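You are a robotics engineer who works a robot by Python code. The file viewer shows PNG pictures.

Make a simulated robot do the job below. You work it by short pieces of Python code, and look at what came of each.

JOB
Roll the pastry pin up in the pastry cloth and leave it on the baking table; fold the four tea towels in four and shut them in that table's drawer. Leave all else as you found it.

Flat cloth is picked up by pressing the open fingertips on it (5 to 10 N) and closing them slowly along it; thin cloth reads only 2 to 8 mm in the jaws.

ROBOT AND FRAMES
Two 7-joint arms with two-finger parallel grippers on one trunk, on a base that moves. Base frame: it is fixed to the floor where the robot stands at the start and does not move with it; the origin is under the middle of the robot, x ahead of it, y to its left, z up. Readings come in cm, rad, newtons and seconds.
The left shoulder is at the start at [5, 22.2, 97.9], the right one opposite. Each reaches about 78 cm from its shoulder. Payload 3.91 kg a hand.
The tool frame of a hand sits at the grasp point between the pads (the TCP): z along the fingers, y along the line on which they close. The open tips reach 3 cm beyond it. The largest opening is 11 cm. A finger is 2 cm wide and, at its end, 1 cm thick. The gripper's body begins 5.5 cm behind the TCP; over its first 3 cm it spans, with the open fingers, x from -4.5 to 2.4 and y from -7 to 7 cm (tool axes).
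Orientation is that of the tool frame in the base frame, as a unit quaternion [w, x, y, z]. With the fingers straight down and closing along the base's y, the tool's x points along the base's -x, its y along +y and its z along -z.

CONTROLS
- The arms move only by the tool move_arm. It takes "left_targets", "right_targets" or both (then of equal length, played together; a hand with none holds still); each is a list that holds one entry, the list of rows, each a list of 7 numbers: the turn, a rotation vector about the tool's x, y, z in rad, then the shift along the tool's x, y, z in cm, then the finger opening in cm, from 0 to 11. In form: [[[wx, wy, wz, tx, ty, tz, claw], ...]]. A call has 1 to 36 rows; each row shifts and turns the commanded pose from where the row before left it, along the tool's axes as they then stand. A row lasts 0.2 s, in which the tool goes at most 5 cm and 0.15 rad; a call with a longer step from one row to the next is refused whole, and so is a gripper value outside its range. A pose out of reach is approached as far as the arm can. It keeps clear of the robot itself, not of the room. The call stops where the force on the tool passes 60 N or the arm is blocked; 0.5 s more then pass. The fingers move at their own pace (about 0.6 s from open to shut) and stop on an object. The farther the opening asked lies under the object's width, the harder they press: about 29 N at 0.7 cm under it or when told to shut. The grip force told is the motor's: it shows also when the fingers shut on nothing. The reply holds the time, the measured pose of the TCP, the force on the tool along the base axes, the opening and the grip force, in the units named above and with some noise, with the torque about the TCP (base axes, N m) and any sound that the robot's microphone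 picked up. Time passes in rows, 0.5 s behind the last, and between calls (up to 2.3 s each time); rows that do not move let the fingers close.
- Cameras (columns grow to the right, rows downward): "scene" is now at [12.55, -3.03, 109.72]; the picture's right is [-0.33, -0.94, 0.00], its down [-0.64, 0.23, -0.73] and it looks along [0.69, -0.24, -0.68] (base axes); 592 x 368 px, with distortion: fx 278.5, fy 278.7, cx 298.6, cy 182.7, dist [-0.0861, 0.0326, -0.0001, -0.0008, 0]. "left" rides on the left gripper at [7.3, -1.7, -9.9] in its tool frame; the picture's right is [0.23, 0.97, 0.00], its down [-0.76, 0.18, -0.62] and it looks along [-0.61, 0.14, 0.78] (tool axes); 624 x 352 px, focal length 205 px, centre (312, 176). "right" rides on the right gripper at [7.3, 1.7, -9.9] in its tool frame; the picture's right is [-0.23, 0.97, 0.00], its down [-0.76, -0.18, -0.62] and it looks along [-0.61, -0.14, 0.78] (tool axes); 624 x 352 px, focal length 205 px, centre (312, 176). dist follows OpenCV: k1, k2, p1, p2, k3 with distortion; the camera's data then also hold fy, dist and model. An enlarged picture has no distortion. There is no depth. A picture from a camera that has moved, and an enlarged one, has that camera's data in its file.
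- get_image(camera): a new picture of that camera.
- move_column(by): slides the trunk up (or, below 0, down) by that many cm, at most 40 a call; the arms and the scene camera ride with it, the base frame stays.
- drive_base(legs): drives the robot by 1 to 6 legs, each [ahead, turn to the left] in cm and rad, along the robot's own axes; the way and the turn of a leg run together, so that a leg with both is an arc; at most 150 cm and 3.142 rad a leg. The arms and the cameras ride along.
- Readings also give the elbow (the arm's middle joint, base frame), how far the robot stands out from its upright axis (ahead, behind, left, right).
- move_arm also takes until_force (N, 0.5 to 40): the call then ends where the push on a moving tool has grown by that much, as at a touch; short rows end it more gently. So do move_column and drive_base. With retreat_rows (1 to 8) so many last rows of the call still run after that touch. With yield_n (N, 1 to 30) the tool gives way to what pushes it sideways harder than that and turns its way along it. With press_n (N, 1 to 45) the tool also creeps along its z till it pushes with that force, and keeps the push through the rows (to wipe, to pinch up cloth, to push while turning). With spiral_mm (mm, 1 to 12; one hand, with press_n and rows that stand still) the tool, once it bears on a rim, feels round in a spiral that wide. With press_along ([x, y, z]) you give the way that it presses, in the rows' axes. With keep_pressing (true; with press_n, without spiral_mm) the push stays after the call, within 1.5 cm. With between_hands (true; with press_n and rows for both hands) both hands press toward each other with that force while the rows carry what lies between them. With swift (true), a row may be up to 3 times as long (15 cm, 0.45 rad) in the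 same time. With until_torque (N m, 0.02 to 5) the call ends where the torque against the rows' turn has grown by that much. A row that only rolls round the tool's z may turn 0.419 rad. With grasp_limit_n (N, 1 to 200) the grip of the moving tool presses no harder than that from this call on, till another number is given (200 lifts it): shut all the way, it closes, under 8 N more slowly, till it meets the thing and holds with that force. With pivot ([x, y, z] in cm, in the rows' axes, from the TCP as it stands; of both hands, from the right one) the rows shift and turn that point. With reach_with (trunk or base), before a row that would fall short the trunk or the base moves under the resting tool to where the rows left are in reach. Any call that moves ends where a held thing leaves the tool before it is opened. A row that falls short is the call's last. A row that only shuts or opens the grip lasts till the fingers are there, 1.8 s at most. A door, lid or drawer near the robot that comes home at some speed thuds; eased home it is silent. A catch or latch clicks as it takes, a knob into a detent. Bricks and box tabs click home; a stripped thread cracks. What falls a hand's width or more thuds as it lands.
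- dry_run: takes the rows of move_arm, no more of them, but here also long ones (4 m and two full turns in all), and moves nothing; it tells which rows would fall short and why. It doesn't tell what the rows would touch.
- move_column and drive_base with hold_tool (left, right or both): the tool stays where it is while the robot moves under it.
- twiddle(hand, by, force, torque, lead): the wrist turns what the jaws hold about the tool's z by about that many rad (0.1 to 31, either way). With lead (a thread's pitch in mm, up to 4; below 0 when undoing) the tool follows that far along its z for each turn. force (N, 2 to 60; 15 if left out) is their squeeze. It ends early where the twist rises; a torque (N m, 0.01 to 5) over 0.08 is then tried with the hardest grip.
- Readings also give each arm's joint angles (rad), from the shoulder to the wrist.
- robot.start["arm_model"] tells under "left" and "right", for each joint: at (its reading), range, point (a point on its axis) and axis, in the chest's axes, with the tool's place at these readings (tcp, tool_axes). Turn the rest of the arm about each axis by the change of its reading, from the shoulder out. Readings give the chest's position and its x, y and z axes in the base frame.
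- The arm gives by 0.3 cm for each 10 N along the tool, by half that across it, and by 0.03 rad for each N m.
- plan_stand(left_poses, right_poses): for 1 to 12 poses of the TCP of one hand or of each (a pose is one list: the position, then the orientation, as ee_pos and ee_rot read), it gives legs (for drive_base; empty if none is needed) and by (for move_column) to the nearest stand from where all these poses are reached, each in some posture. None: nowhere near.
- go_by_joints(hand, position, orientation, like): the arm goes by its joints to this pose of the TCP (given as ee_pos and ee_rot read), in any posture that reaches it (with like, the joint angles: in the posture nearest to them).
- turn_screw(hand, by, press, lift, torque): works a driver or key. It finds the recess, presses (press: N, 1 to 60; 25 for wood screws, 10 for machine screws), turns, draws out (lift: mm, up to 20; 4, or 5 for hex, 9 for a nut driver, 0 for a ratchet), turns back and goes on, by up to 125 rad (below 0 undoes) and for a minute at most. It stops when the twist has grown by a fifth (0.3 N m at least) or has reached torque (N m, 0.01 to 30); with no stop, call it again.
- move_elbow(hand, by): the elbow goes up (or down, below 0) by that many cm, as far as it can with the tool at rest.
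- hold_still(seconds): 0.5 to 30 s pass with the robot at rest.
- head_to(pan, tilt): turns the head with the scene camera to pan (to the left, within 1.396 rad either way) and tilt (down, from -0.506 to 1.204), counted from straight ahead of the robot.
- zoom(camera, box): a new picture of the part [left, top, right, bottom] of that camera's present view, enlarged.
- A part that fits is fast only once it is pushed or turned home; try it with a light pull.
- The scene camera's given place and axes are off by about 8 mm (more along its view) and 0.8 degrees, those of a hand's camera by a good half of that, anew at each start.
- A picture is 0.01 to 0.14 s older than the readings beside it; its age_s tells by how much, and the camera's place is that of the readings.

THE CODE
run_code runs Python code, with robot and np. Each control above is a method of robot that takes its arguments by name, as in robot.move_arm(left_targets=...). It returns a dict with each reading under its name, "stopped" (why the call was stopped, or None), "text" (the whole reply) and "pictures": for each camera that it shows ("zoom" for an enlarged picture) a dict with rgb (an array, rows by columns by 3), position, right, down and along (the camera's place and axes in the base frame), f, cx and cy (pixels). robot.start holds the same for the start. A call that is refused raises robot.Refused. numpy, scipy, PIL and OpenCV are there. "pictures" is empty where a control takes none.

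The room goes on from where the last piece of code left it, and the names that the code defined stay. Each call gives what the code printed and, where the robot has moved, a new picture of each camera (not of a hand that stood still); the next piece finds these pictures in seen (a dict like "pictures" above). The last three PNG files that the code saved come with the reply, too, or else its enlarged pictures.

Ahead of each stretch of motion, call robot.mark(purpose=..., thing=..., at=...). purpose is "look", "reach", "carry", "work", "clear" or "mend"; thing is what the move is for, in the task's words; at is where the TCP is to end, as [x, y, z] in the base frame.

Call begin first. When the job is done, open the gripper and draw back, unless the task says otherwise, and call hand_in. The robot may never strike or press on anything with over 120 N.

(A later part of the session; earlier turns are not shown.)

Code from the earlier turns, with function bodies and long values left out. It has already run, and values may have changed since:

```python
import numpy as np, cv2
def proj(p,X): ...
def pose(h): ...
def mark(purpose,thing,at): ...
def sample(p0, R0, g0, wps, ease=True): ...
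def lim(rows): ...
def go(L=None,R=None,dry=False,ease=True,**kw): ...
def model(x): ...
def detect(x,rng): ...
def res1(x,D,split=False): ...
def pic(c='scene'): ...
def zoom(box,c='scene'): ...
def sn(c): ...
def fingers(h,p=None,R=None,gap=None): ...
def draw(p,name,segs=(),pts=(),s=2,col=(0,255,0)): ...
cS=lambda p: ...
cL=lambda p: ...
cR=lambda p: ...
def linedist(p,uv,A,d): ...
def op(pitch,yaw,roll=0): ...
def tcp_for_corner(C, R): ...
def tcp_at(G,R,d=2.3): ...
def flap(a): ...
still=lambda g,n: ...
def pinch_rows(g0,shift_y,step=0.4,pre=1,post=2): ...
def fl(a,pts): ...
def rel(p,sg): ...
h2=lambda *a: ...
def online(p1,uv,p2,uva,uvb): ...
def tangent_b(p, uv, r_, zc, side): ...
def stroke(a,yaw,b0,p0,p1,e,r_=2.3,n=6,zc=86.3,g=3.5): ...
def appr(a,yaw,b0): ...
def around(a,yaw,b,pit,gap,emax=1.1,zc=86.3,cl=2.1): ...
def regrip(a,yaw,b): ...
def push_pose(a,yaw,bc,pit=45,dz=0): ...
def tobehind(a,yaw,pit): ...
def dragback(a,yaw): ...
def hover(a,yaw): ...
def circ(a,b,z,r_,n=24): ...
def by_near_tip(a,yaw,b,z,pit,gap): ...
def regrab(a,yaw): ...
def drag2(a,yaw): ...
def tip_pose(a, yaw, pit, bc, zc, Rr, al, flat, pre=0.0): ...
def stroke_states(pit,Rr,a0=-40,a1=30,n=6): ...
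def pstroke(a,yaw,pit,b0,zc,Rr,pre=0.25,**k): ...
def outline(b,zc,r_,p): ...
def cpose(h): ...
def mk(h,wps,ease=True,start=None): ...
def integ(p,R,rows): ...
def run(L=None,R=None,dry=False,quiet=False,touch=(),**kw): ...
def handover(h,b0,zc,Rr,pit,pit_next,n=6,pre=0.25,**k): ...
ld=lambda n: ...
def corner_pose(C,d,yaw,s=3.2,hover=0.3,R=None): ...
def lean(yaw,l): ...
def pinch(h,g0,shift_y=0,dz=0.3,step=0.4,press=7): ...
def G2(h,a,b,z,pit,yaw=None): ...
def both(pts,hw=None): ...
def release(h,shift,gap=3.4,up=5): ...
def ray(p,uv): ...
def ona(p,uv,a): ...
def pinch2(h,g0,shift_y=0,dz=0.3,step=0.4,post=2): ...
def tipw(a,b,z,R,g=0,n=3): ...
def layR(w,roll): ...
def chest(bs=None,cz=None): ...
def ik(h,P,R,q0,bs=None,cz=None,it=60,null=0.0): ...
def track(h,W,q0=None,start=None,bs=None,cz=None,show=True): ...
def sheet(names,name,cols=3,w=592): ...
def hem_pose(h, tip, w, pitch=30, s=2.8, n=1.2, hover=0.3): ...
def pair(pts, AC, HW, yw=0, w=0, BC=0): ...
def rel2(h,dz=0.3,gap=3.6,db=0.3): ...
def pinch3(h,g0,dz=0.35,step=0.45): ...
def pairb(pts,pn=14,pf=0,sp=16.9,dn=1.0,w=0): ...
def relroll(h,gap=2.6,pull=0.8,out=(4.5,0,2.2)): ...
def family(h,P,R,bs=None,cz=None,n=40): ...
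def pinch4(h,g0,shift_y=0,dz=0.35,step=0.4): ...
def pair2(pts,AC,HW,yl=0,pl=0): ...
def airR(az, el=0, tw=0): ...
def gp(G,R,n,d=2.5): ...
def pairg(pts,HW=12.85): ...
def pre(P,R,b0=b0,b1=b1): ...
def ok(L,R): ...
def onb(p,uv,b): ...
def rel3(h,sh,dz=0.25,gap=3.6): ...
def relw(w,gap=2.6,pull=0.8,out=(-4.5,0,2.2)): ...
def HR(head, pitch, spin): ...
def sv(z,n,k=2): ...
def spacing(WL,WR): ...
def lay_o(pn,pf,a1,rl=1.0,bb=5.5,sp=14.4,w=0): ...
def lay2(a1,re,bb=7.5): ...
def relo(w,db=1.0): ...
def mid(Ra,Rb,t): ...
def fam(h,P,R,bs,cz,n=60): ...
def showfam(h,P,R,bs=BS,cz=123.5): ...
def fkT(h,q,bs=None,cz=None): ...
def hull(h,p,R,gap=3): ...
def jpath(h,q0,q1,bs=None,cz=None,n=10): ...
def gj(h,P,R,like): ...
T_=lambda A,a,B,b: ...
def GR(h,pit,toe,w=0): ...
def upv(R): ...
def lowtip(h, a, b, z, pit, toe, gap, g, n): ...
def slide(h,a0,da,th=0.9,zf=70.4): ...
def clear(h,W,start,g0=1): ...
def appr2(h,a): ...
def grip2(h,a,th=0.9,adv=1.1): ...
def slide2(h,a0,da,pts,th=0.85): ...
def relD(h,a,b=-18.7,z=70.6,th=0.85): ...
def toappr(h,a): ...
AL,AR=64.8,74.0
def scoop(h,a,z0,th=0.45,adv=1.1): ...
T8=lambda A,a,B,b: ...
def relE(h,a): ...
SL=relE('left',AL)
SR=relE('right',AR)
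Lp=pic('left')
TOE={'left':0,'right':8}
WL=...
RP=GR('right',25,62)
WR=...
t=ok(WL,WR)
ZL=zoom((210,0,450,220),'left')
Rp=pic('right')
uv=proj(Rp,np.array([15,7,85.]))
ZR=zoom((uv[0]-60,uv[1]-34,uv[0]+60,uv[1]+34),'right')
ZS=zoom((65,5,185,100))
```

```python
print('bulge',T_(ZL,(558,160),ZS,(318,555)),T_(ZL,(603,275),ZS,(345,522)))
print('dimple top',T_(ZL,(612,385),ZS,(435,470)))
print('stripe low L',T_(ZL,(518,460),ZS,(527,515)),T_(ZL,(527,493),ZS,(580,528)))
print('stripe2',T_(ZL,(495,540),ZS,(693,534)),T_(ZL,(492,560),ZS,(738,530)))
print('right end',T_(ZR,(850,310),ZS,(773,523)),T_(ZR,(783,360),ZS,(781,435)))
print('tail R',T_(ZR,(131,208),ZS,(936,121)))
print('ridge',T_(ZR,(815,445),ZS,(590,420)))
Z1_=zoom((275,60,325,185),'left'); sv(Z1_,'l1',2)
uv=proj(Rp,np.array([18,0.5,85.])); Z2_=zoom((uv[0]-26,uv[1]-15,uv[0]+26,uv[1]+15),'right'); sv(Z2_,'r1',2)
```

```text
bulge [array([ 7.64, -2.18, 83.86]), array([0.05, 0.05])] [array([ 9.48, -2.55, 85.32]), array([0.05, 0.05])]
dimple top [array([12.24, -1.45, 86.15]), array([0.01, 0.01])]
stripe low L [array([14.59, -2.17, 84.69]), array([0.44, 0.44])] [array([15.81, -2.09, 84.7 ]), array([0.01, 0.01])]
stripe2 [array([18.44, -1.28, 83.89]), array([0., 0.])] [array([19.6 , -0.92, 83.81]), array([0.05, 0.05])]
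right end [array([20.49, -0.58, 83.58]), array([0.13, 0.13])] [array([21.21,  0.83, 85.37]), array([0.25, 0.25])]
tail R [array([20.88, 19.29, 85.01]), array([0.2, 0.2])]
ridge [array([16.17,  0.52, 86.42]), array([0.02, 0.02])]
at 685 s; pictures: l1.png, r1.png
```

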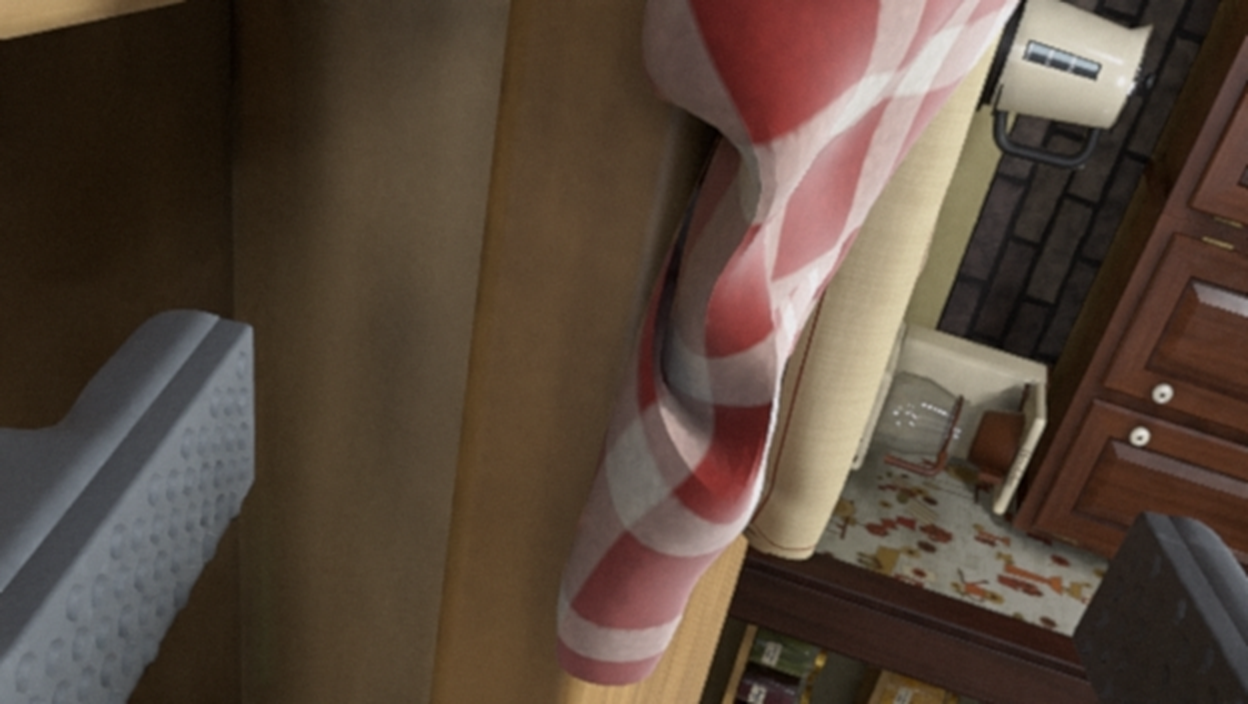

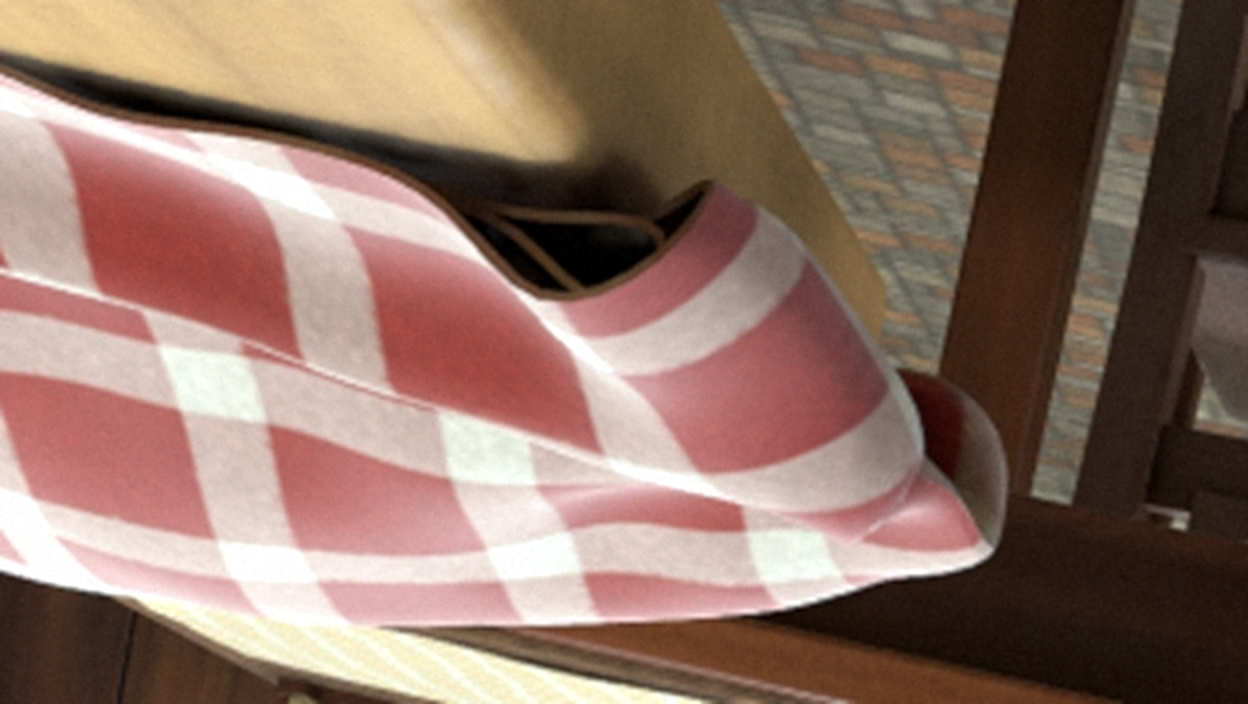

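```python
AL=13.8
L=lambda b,z,gap,n,g=None: lowtip('left',AL,b,z,76,0,gap,gap if g is None else g,n)
WL=[L(-3.2,81.6,9.8,3),L(0.15,82.0,9.2,3),L(0.2,83.8,7.6,2),L(0.2,85.2,6.2,2),L(2.0,85.3,5.6,3),L(2.0,85.3,0.9,5),L(2.0,85.3,0.5,1,0),L(2.0,85.3,0.5,2,0)]
t=ok(WL,None); print(t,lim(mk('left',WL)),np.min(clear('left',WL,pose('left')),0))
if t.startswith('every row'):
    mark('reach','red tea towel',WL[-1][0])
    r=go(WL,None,grasp_limit_n=200)
ZL=zoom((200,0,460,220),'left'); sv(ZL,'l0',1.8)
uv=proj(Rp,np.array([15,7,85.])); ZR=zoom((uv[0]-60,uv[1]-34,uv[0]+60,uv[1]+34),'right'); sv(ZR,'r0',1.8)
```

```text
every row is in reach (21, 1.65, 0.003) [ 6.3  3.8 80.8]
stopped=None left joints allow a turn about the tool's z of: [4.189, -6.283] | stops so far: 1, the hardest at 64 N
l p=[13.8, -0.9, 86.3] z=[0.0, 0.97, -0.24] y=[0.0, 0.24, 0.97] gap=0.42 gf=18.9 F=[-1.3, 1.1, 3.3] q=[0.88, 1.06, -1.26, 1.36, -0.59, -0.3, 0.42] el=[8.0, -45.0, 101.0]
r p=[68.0, -12.0, 96.9] z=[-0.88, 0.2, -0.43] y=[0.0, -0.91, -0.42] gap=5.04 gf=0.2 F=[-0.7, -2.1, -1.4] q=[1.06, 0.9, -1.05, 1.6, 2.15, -0.92, -1.5] el=[99.0, -40.0, 102.0]
base=[55.308, -63.511, 0.001] chestz=111.3 t=689.0 out=[66.0, 29.0, 54.0, 52.0]
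at 689 s; pictures: scene, left, l0.png, r0.png
```

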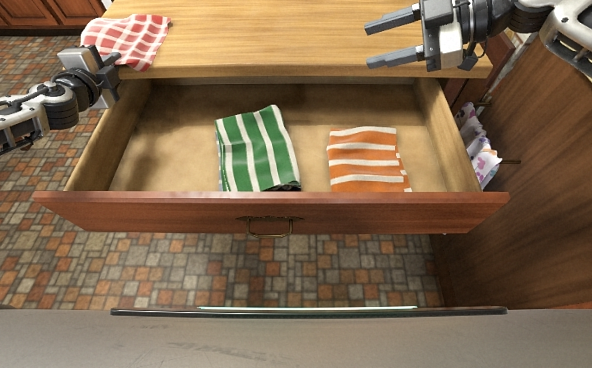

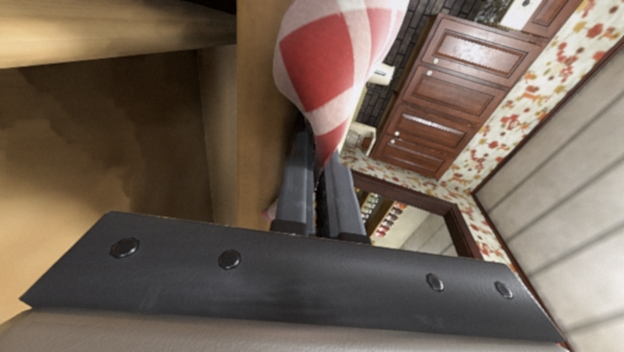

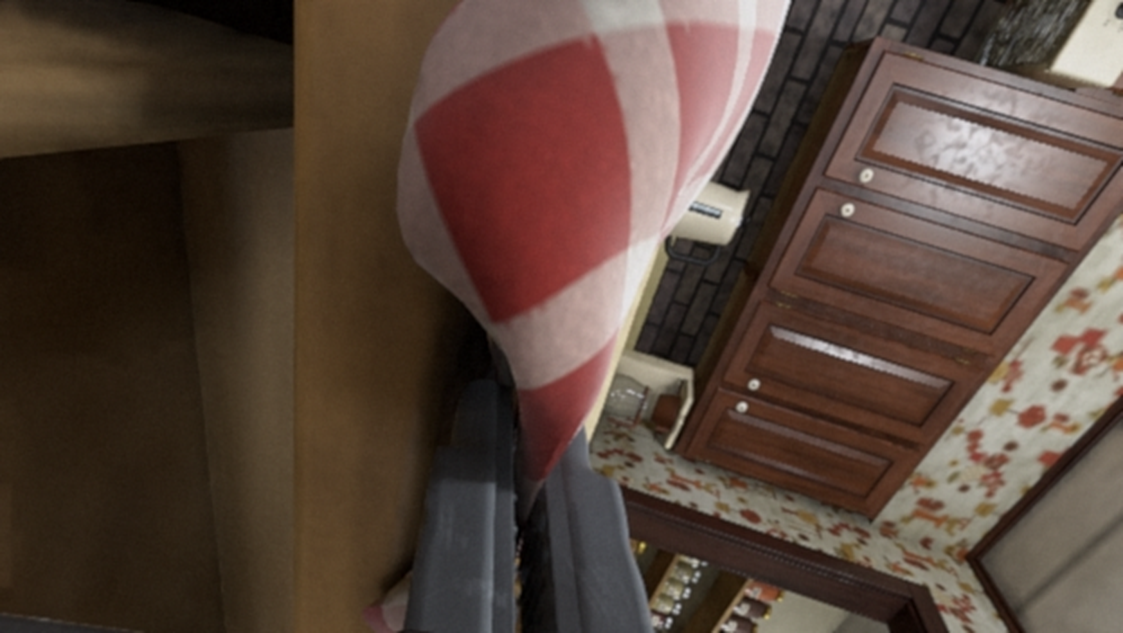

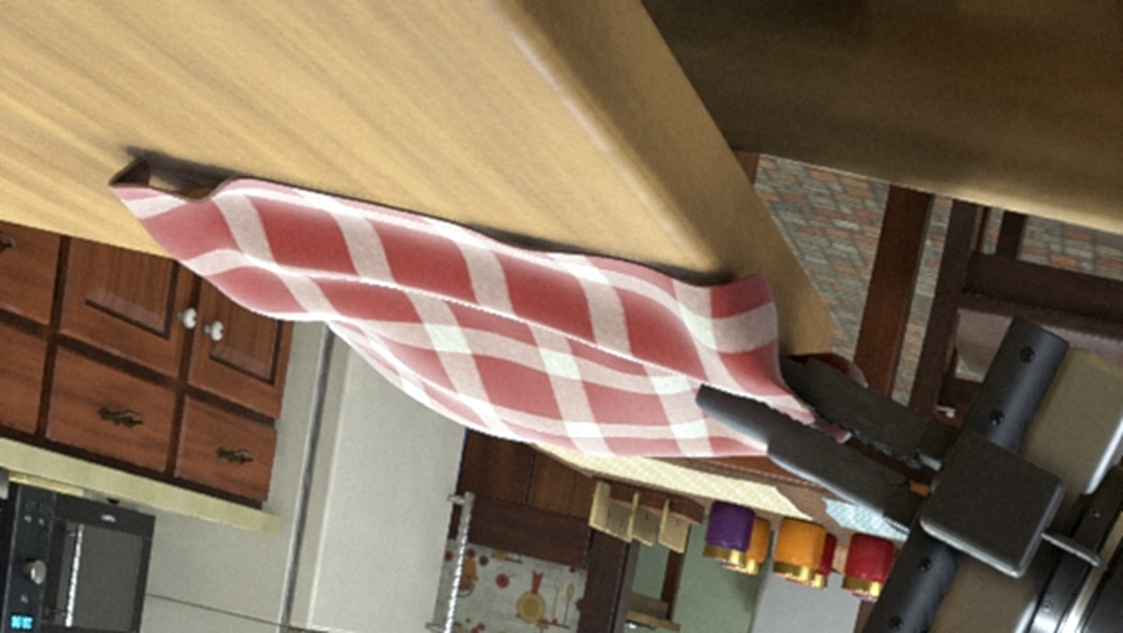

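```python
K=lambda a,b,z,pit,n: lowtip('left',a,b,z,pit,0,0.42,0,n)
WL=[K(15,0.8,91.5,63,4),K(18.5,-2.5,100,50,5),K(22,-7,103,42,4),K(23,-7.8,97,42,4),K(23,-6.5,91.5,43,4)]
t=ok(WL,None); print(t,lim(mk('left',WL))); track('left',WL)
if t.startswith('every row'):
    mark('carry','red tea towel',WL[-1][0])
    r=go(WL,None,grasp_limit_n=200)
ZL=zoom((130,0,450,220),'left'); sv(ZL,'l0',1.8)
uv=proj(Rp,np.array([23,-5,82.])); ZR=zoom((uv[0]-100,uv[1]-57,uv[0]+100,uv[1]+57),'right'); sv(ZR,'r0',1.8)
ZS=zoom((70,20,260,170)); sv(ZS,'z0',1.8)
```

```text
every row is in reach (21, 2.21, 0.066)
4 [ 1.62  1.15 -1.96  1.55  0.45 -0.38 -0.27] 0.0 0.0 [  7. -45. 111.]
9 [ 2.11  1.12 -2.17  1.69  1.2  -0.71 -0.79] 0.0 0.0 [  7. -45. 118.]
13 [ 2.24  1.12 -2.14  1.81  1.37 -0.97 -0.81] 0.0 0.0 [  7. -46. 119.]
17 [ 2.14  1.13 -2.2   1.9   1.19 -0.88 -0.65] 0.0 0.0 [  7. -46. 118.]
21 [ 2.    1.09 -2.23  1.85  1.01 -0.75 -0.51] 0.0 0.0 [  7. -44. 116.]
stopped=None left joints allow a turn about the tool's z of: [2.618, -3.665] | stops so far: 1, the hardest at 64 N
l p=[23.0, -8.4, 93.8] z=[-0.0, 0.68, -0.74] y=[0.0, 0.74, 0.68] gap=0.42 gf=19.2 F=[-1.6, 0.0, 2.2] q=[1.94, 1.09, -2.15, 1.85, 1.01, -0.78, -0.53] el=[7.0, -44.0, 116.0]
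r p=[68.0, -12.0, 97.0] z=[-0.88, 0.2, -0.43] y=[-0.0, -0.91, -0.42] gap=5.04 gf=0.0 F=[-1.0, -1.7, -1.2] q=[1.06, 0.9, -1.04, 1.6, 2.15, -0.92, -1.5] el=[99.0, -40.0, 102.0]
base=[55.308, -63.511, 0.001] chestz=111.3 t=693.7 out=[58.0, 29.0, 55.0, 52.0]
at 695 s; pictures: scene, left, l0.png, r0.png, z0.png
```

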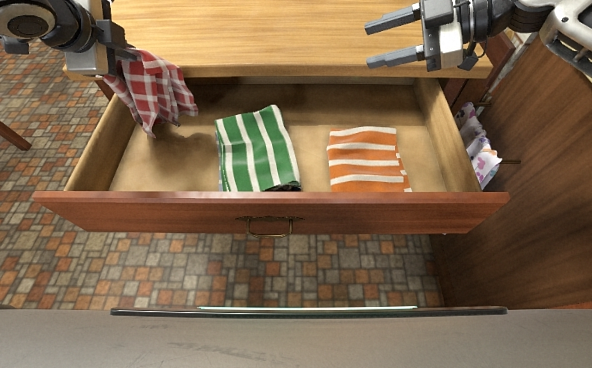

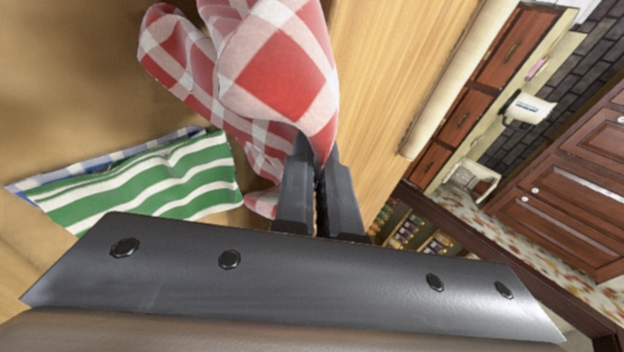

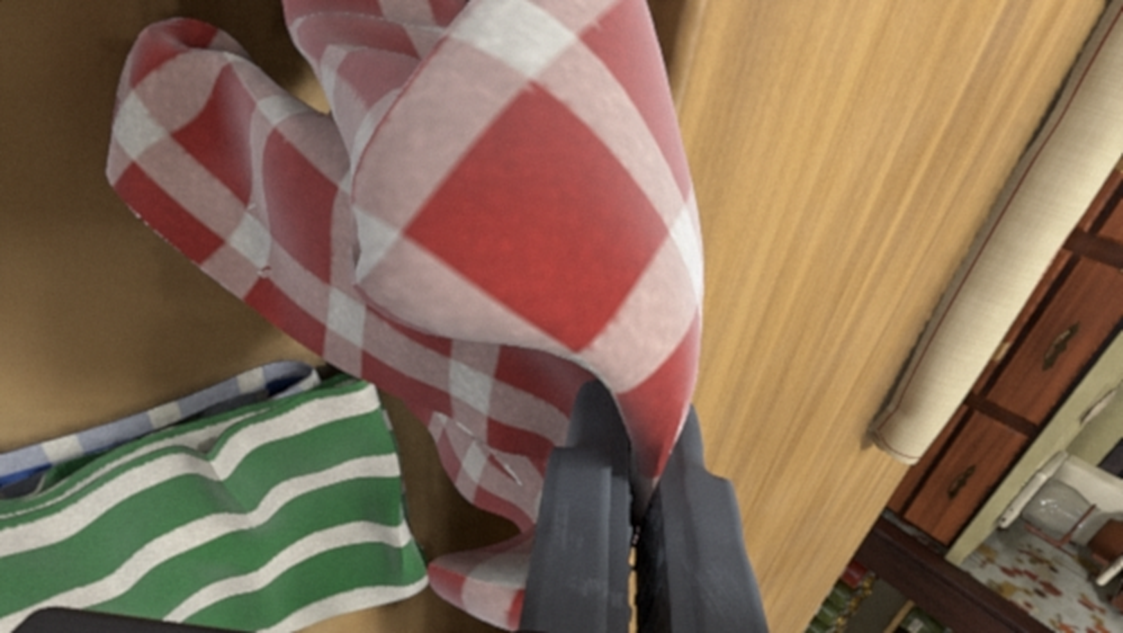

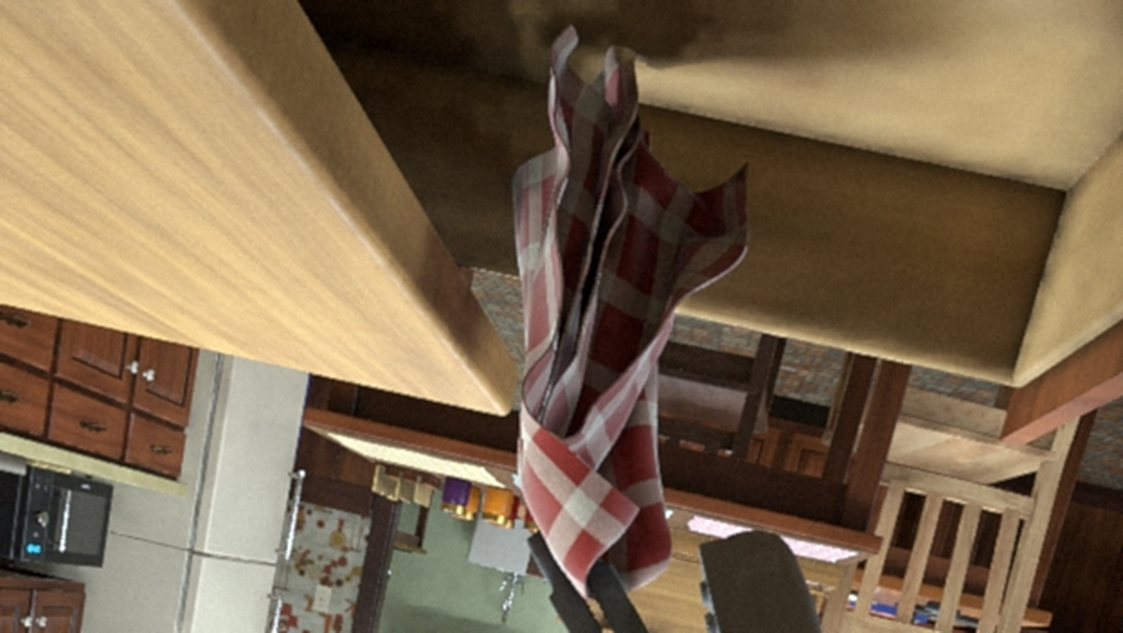

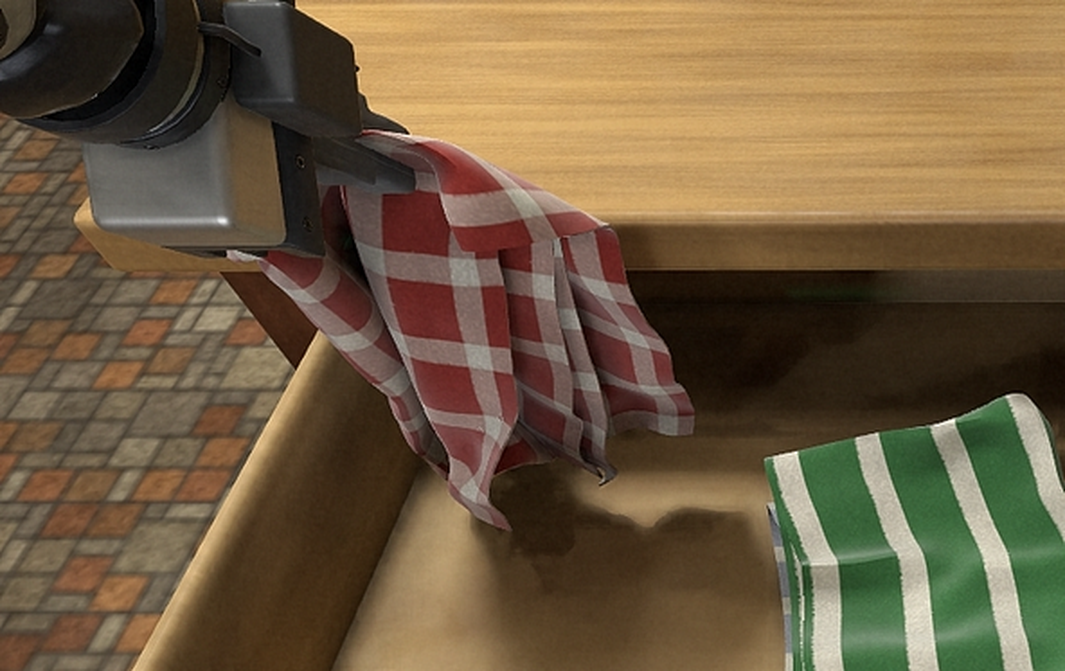

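```python
print('bottom corner',T8(ZR,(748,163),ZS,(511,531)))
print('inner corner',T8(ZR,(625,48),ZS,(603,484)))
print('top corner',T8(ZR,(572,27),ZS,(692,434)))
print('fold right end',T8(ZR,(638,512),ZS,(462,250)))
print('bottom hem',T8(ZR,(745,255),ZS,(515,425)))
Z1_=zoom((100,45,215,145)); sv(Z1_,'z1',2)
uv=proj(Rp,np.array([23,-6,80.])); Z2_=zoom((uv[0]-65,uv[1]-45,uv[0]+65,uv[1]+45),'right'); sv(Z2_,'r1',2)
sv(pic('left'),'l0',2)
```

```text
bottom corner [array([ 21.48, -11.54,  73.65]), array([0.21, 0.21])]
inner corner [array([23.75, -5.26, 70.81]), array([0.04, 0.04])]
top corner [array([29.41, -3.73, 72.99]), array([0.22, 0.22])]
fold right end [array([ 26.61, -10.55,  90.22]), array([0.11, 0.11])]
bottom hem [array([ 24.97, -11.7 ,  79.64]), array([1.51, 1.51])]
at 696 s; pictures: z1.png, r1.png, l0.png
```

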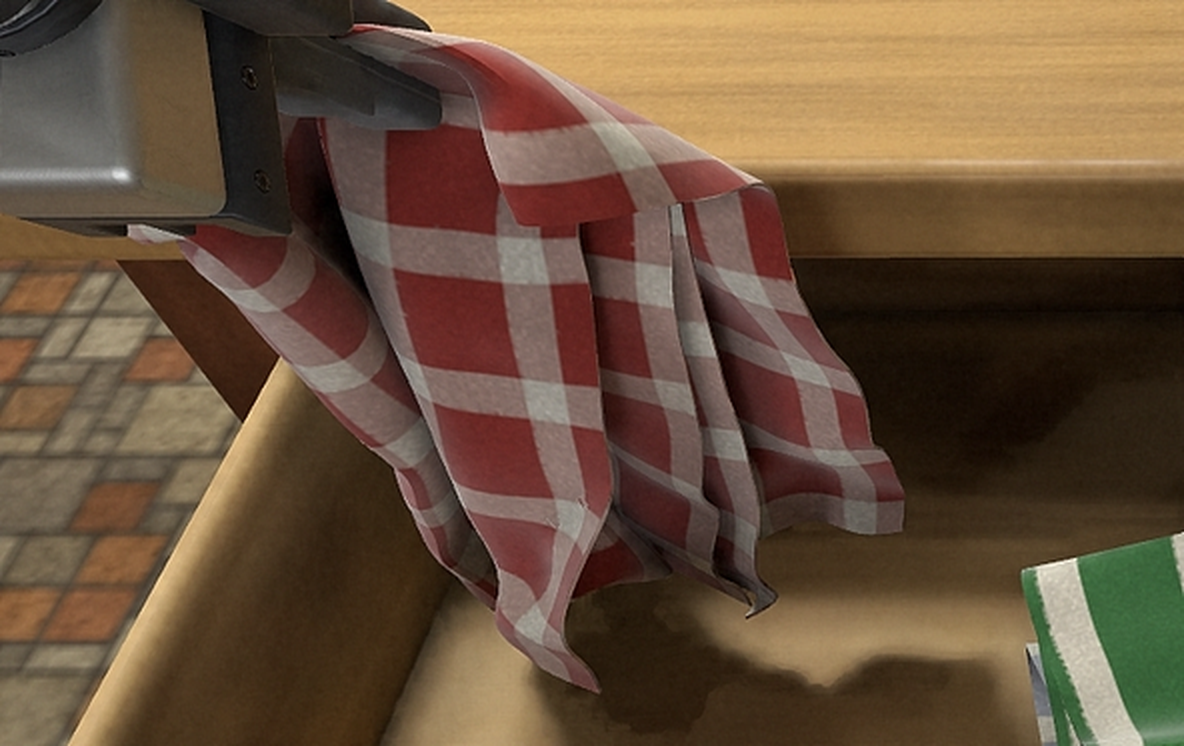

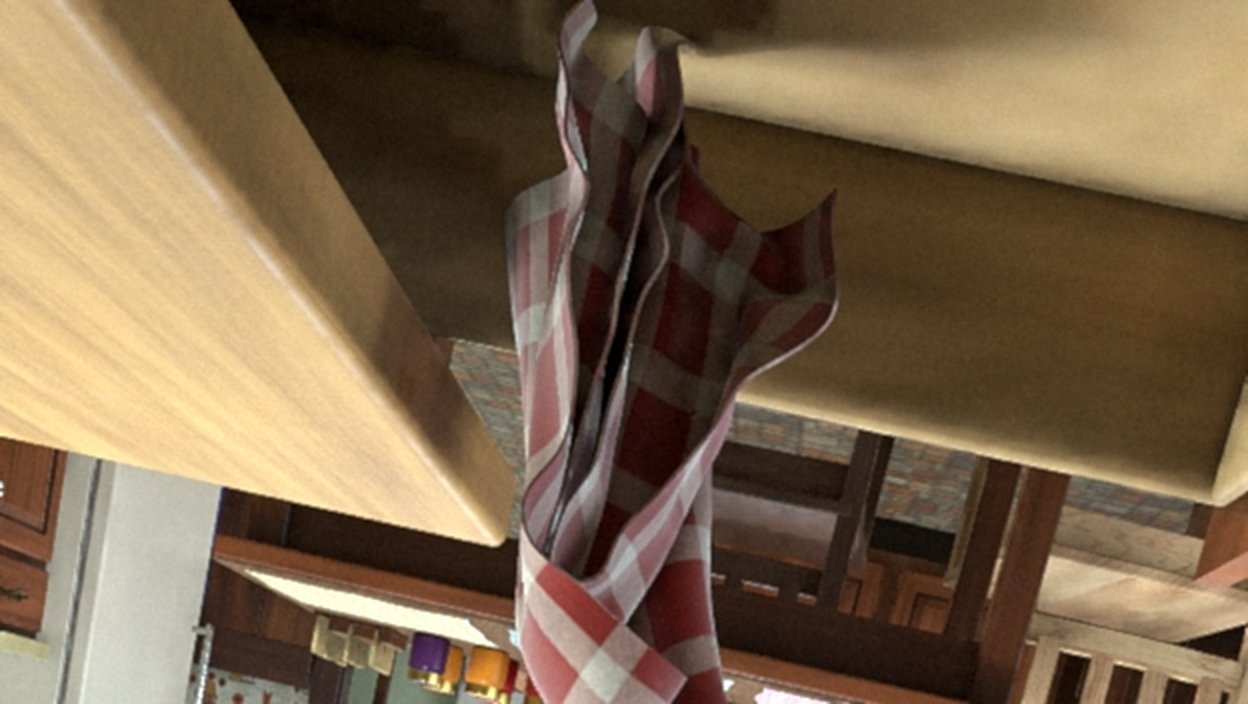

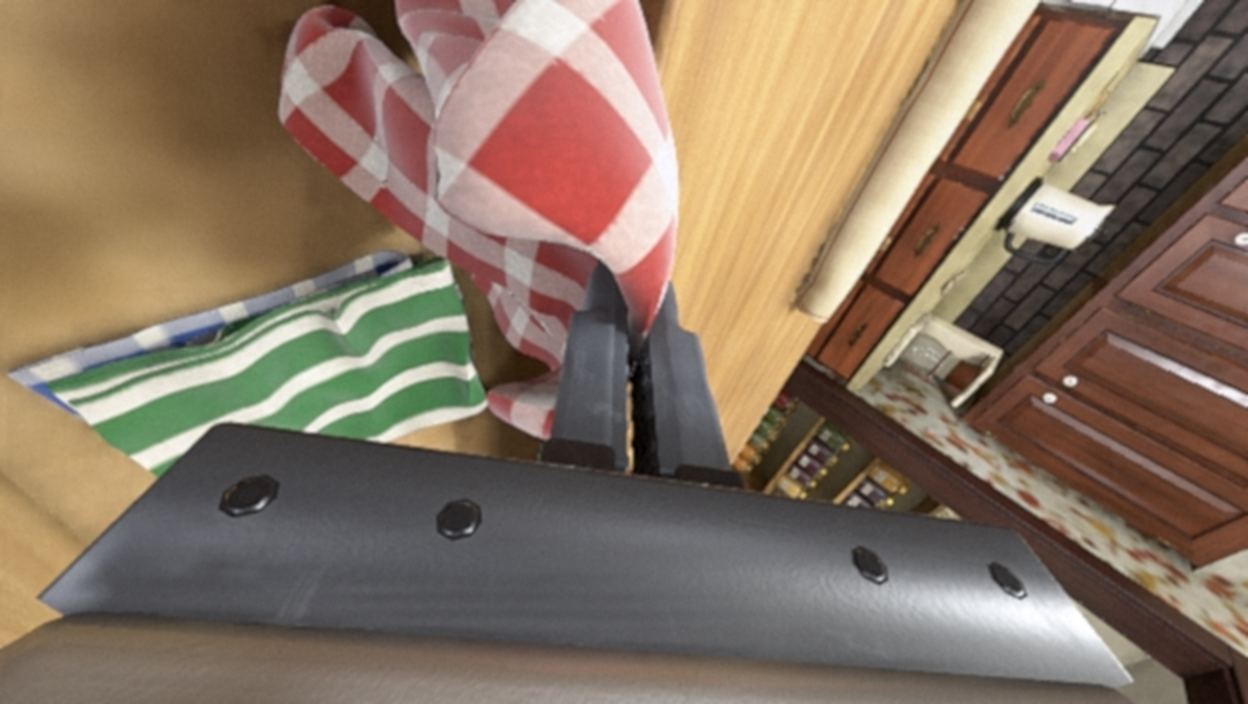

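```python
W1=[K(23,-15,92,29,5),K(23,-24.3,91,13,6)]
W2=[K(23,-24.8,88.6,13,2),K(23,-22.3,86.4,13,2),K(23,-17.5,82,15,3),K(23,-12.5,77.3,17,3),K(23,-8,73,21,3),K(23,-3.6,70.3,25,4)]
print(ok(W1+W2,None),lim(mk('left',W1+W2))); track('left',W1+W2)
def cltab(h,W,start):
    out=[]
    for P,Rn,g in sample(*start,0,W):
        pts=[(x,y,z) for x in(-4.5,2.4) for y in np.linspace(-7,7,15) for z in np.linspace(-5.5,-12,8)]+[(5*np.cos(t),5*np.sin(t),z) for t in np.linspace(0,6.3,12) for z in np.linspace(-12,-24,8)]+[(x,y,z) for x in(6,10.5) for y in(-3.7,3.7) for z in(-9,-14)]
        H=P+np.array(pts)@Rn.T
        out.append(np.hypot(np.maximum(0.6-H[:,1],0),np.maximum(np.maximum(H[:,2]-83.9,81-H[:,2]),0)).min())
    return np.round(out,1)
print(cltab('left',W1+W2,pose('left')),np.min(clear('left',W1+W2,pose('left')),0))
```

```text
every row is in reach (28, 2.31, 0.061)
5 [ 2.09  1.24 -2.17  2.03  1.29 -1.05 -0.71] 0.0 0.0 [  5. -48. 116.]
11 [ 2.16  1.35 -2.18  2.17  1.49 -1.32 -0.77] 0.0 0.0 [  4. -51. 115.]
13 [ 2.12  1.36 -2.22  2.18  1.43 -1.26 -0.75] 0.0 0.0 [  4. -51. 114.]
15 [ 2.05  1.27 -2.24  2.08  1.42 -1.16 -0.75] 0.0 0.0 [  5. -49. 115.]
18 [ 1.9   1.11 -2.26  1.89  1.38 -0.97 -0.75] 0.0 0.0 [  7. -44. 115.]
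21 [ 1.74  0.95 -2.25  1.64  1.4  -0.8  -0.78] 0.0 0.0 [ 10. -40. 113.]
24 [ 1.59  0.81 -2.23  1.41  1.39 -0.64 -0.8 ] 0.0 0.0 [ 13. -37. 110.]
28 [ 1.46  0.69 -2.19  1.16  1.45 -0.54 -0.89] 0.0 0.0 [ 15. -35. 108.]
[19.7 20.8 21.8 22.7 23.3 23.8 24.4 24.9 25.4 25.9 26.1 25.7 25.  23.6
 21.7 19.8 17.7 15.6 13.5 11.4  9.4  7.6  6.1  4.9  3.8  2.7  1.8  1.3] [ 7.7  3.5 75.1]
at 696 s; pictures: scene
```

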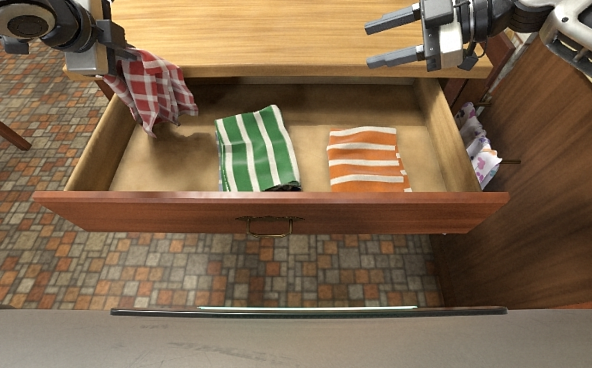

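```python
W1=[K(23,-15,92,28,5),K(23,-23,91,10,6)]
mark('carry','red tea towel',W2[-1][0])
r=go(W1,None)
uv=proj(Rp,np.array([23,-22,81.])); ZR=zoom((uv[0]-85,uv[1]-48,uv[0]+85,uv[1]+48),'right'); sv(ZR,'r0',1.8)
ZS=zoom((20,60,240,215)); sv(ZS,'z0',1.8)
```

```text
stopped=None left joints allow a turn about the tool's z of: [2.094, -3.665] | stops so far: 1, the hardest at 64 N
l p=[23.1, -23.3, 93.9] z=[0.0, 0.18, -0.98] y=[0.0, 0.98, 0.18] gap=0.42 gf=19.4 F=[-1.7, -0.2, 0.7] q=[2.08, 1.27, -2.1, 2.08, 1.55, -1.33, -0.79] el=[5.0, -49.0, 116.0]
r p=[68.0, -12.0, 97.0] z=[-0.88, 0.2, -0.43] y=[0.0, -0.91, -0.42] gap=5.04 gf=0.2 F=[-1.0, -1.8, -1.1] q=[1.06, 0.9, -1.04, 1.6, 2.15, -0.92, -1.5] el=[99.0, -40.0, 102.0]
base=[55.308, -63.511, 0.001] chestz=111.3 t=698.2 out=[56.0, 29.0, 57.0, 52.0]
at 699 s; pictures: scene, left, r0.png, z0.png
```

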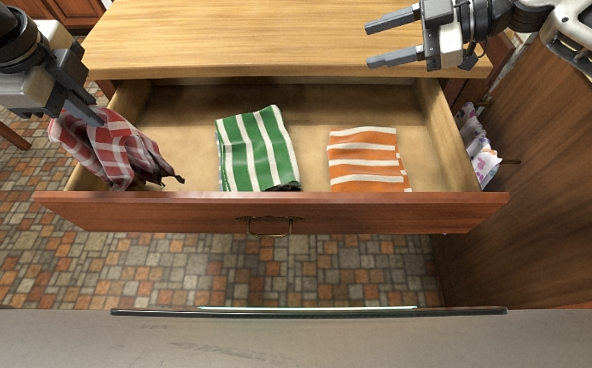

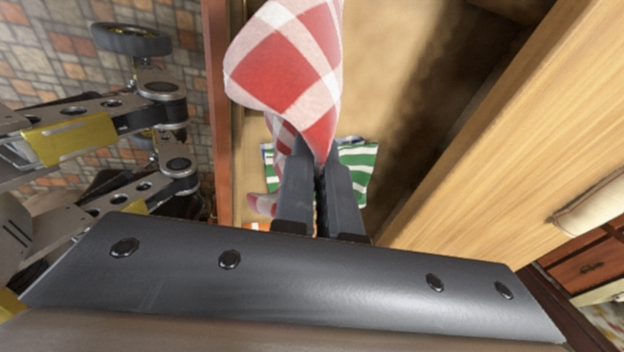

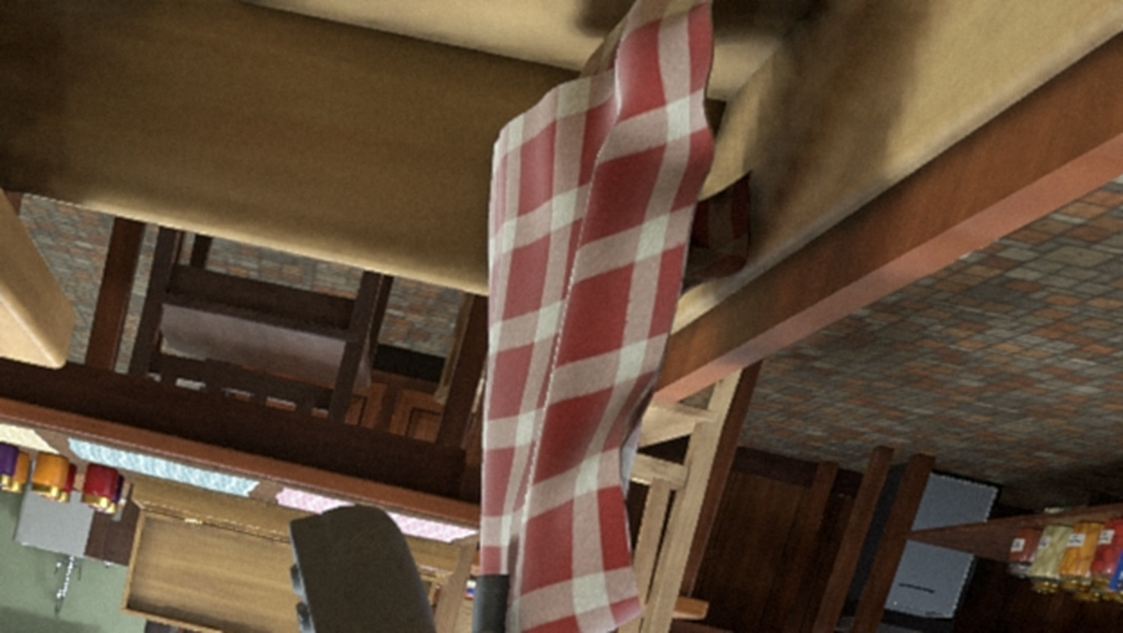

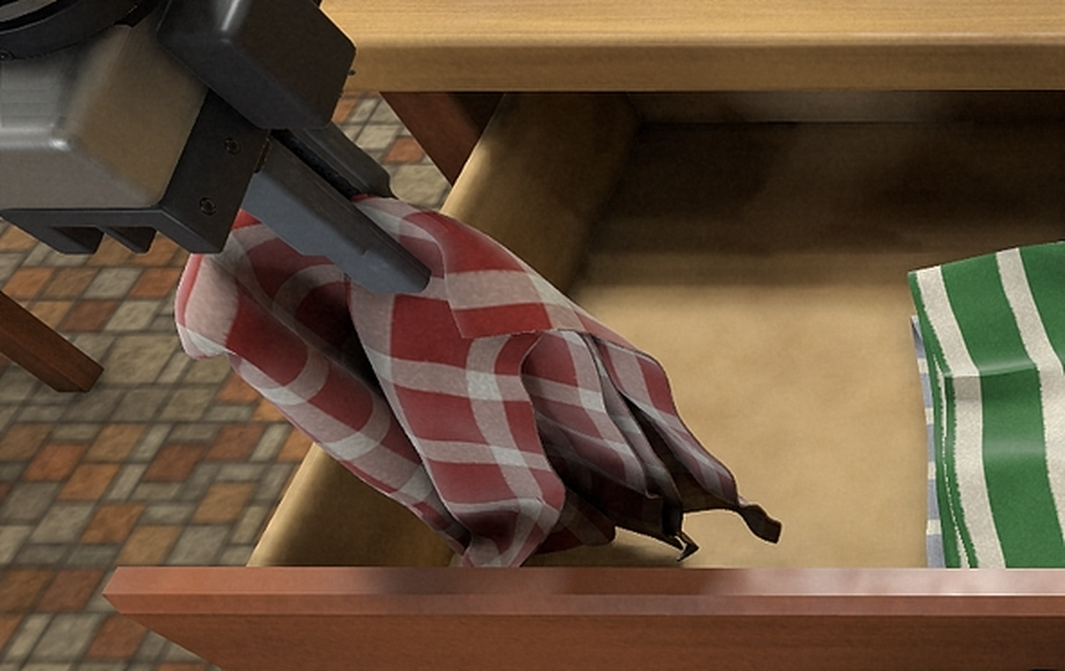

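```python
W2=[K(23,-25,88.8,11,3),K(23,-22.6,86.5,12,2),K(23,-17.5,82,15,3),K(23,-12.5,77.3,17,3),K(23,-8,73,21,3),K(23,-3.6,70.3,25,4)]
t=ok(W2,None); print(t)
if t.startswith('every row'):
    mark('carry','red tea towel',W2[-1][0])
    r=go(W2,None)
uv=proj(Rp,np.array([23,-13,69.])); print(uv)
ZS=zoom((85,85,235,200)); sv(ZS,'z0',2)
sv(pic('left'),'l0',2)
```

```text
every row is in reach
stopped=None left joints allow a turn about the tool's z of: [2.094, -4.014] | stops so far: 1, the hardest at 64 N
l p=[22.9, -4.7, 73.0] z=[-0.0, 0.42, -0.91] y=[-0.0, 0.91, 0.42] gap=0.42 gf=19.0 F=[-1.0, -1.3, 1.6] q=[1.41, 0.7, -2.08, 1.16, 1.39, -0.59, -0.89] el=[15.0, -35.0, 107.0]
r p=[68.0, -12.0, 96.9] z=[-0.88, 0.2, -0.43] y=[-0.0, -0.91, -0.42] gap=5.04 gf=0.0 F=[-1.5, -1.8, -1.2] q=[1.06, 0.9, -1.04, 1.6, 2.15, -0.92, -1.5] el=[99.0, -40.0, 102.0]
base=[55.308, -63.511, 0.001] chestz=111.3 t=703.3 out=[62.0, 29.0, 47.0, 52.0]
[357.83143431  32.21352302]
at 704 s; pictures: scene, left, z0.png, l0.png
```

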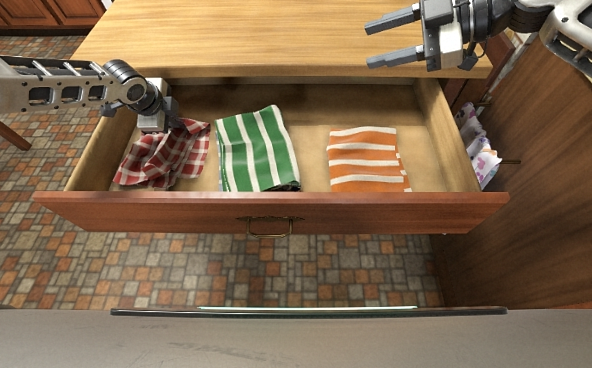

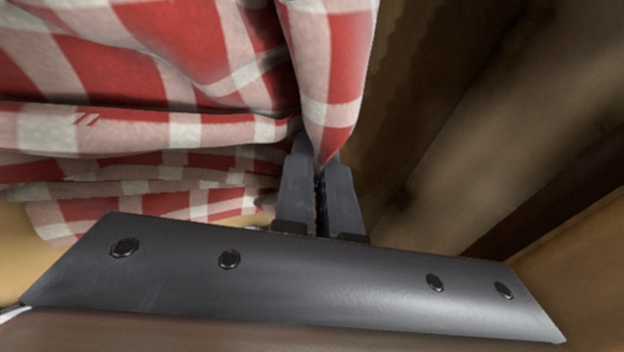

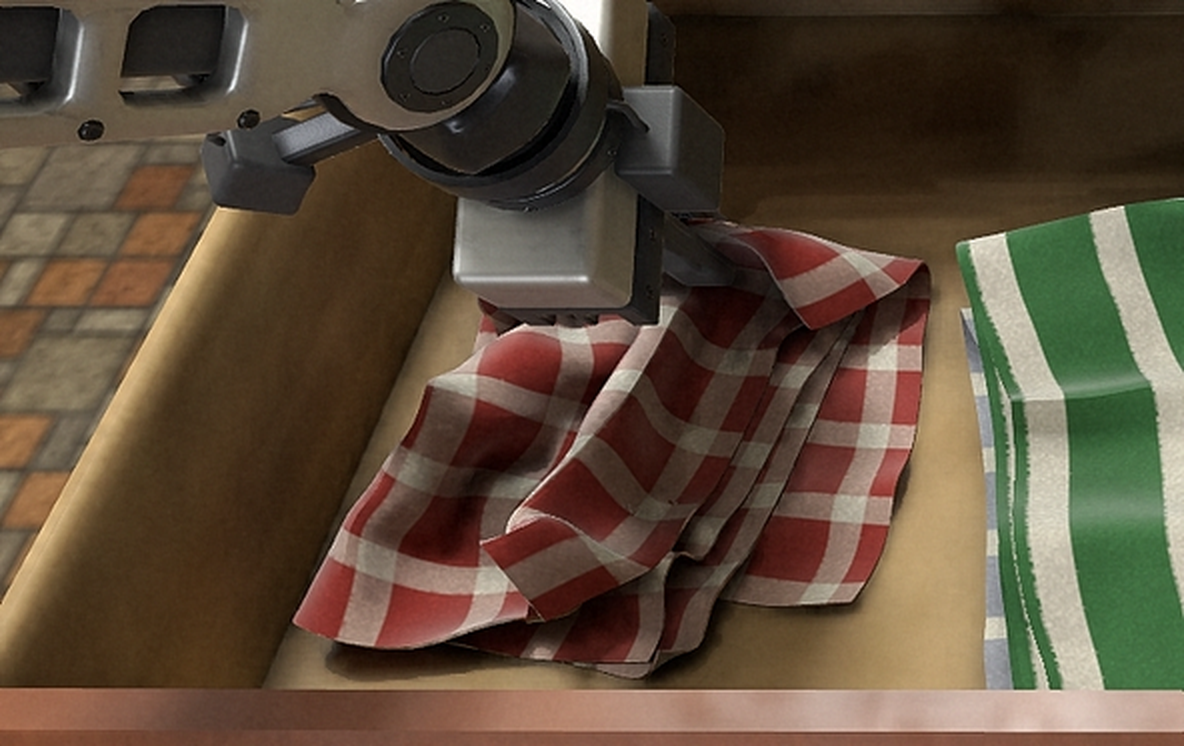

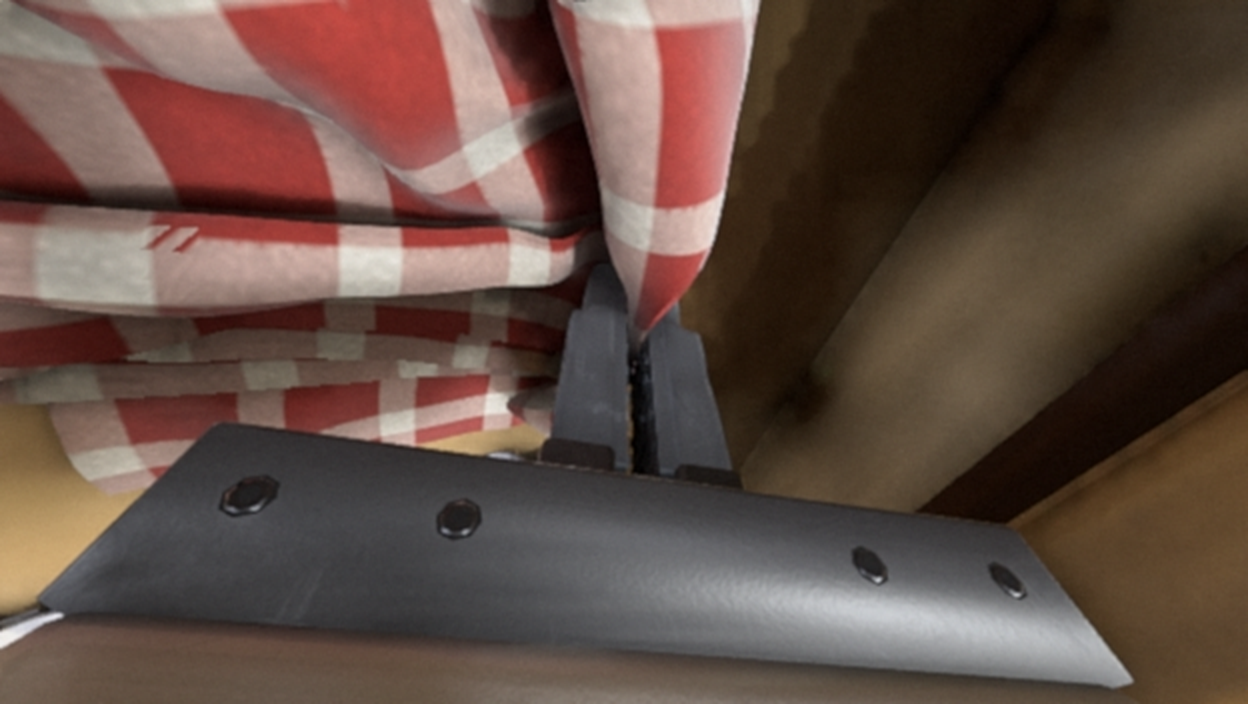

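```python
KK=lambda a,b,z,pit,g,n: lowtip('left',a,b,z,pit,0,g,g,n)
WL=[KK(23,-4.0,70.7,35,4,3),KK(23,-2.7,71.6,37,4,2),KK(23,-4.5,76,32,4,2),KK(23,-14,83,16,5,5)]
t=ok(WL,None); print(t,cltab('left',WL,pose('left')))
if t.startswith('every row'):
    mark('clear','red tea towel',WL[-1][0])
    r=go(WL,None)
ZS=zoom((85,85,235,200)); sv(ZS,'z0',2)
Lp=pic('left'); sv(Lp,'l0',2)
```

```text
every row is in reach [ 1.5  1.9  2.1  1.6  1.2  2.3  4.5  6.3  8.2 10.1 11.6 12.6]
stopped=None left joints allow a turn about the tool's z of: [2.094, -3.84] | stops so far: 1, the hardest at 64 N
l p=[22.9, -12.4, 86.6] z=[0.0, 0.28, -0.96] y=[0.0, 0.96, 0.28] gap=5.13 gf=0.0 F=[-3.1, -0.3, 1.2] q=[1.82, 0.98, -2.13, 1.67, 1.49, -0.99, -0.86] el=[9.0, -41.0, 115.0]
r p=[68.0, -12.0, 96.9] z=[-0.88, 0.2, -0.43] y=[-0.0, -0.91, -0.42] gap=5.04 gf=0.1 F=[-1.4, -1.7, -1.0] q=[1.07, 0.91, -1.07, 1.6, 2.16, -0.91, -1.51] el=[99.0, -40.0, 103.0]
base=[55.308, -63.511, 0.001] chestz=111.4 t=706.6 out=[56.0, 29.0, 53.0, 52.0]
at 707 s; pictures: scene, left, z0.png, l0.png
```

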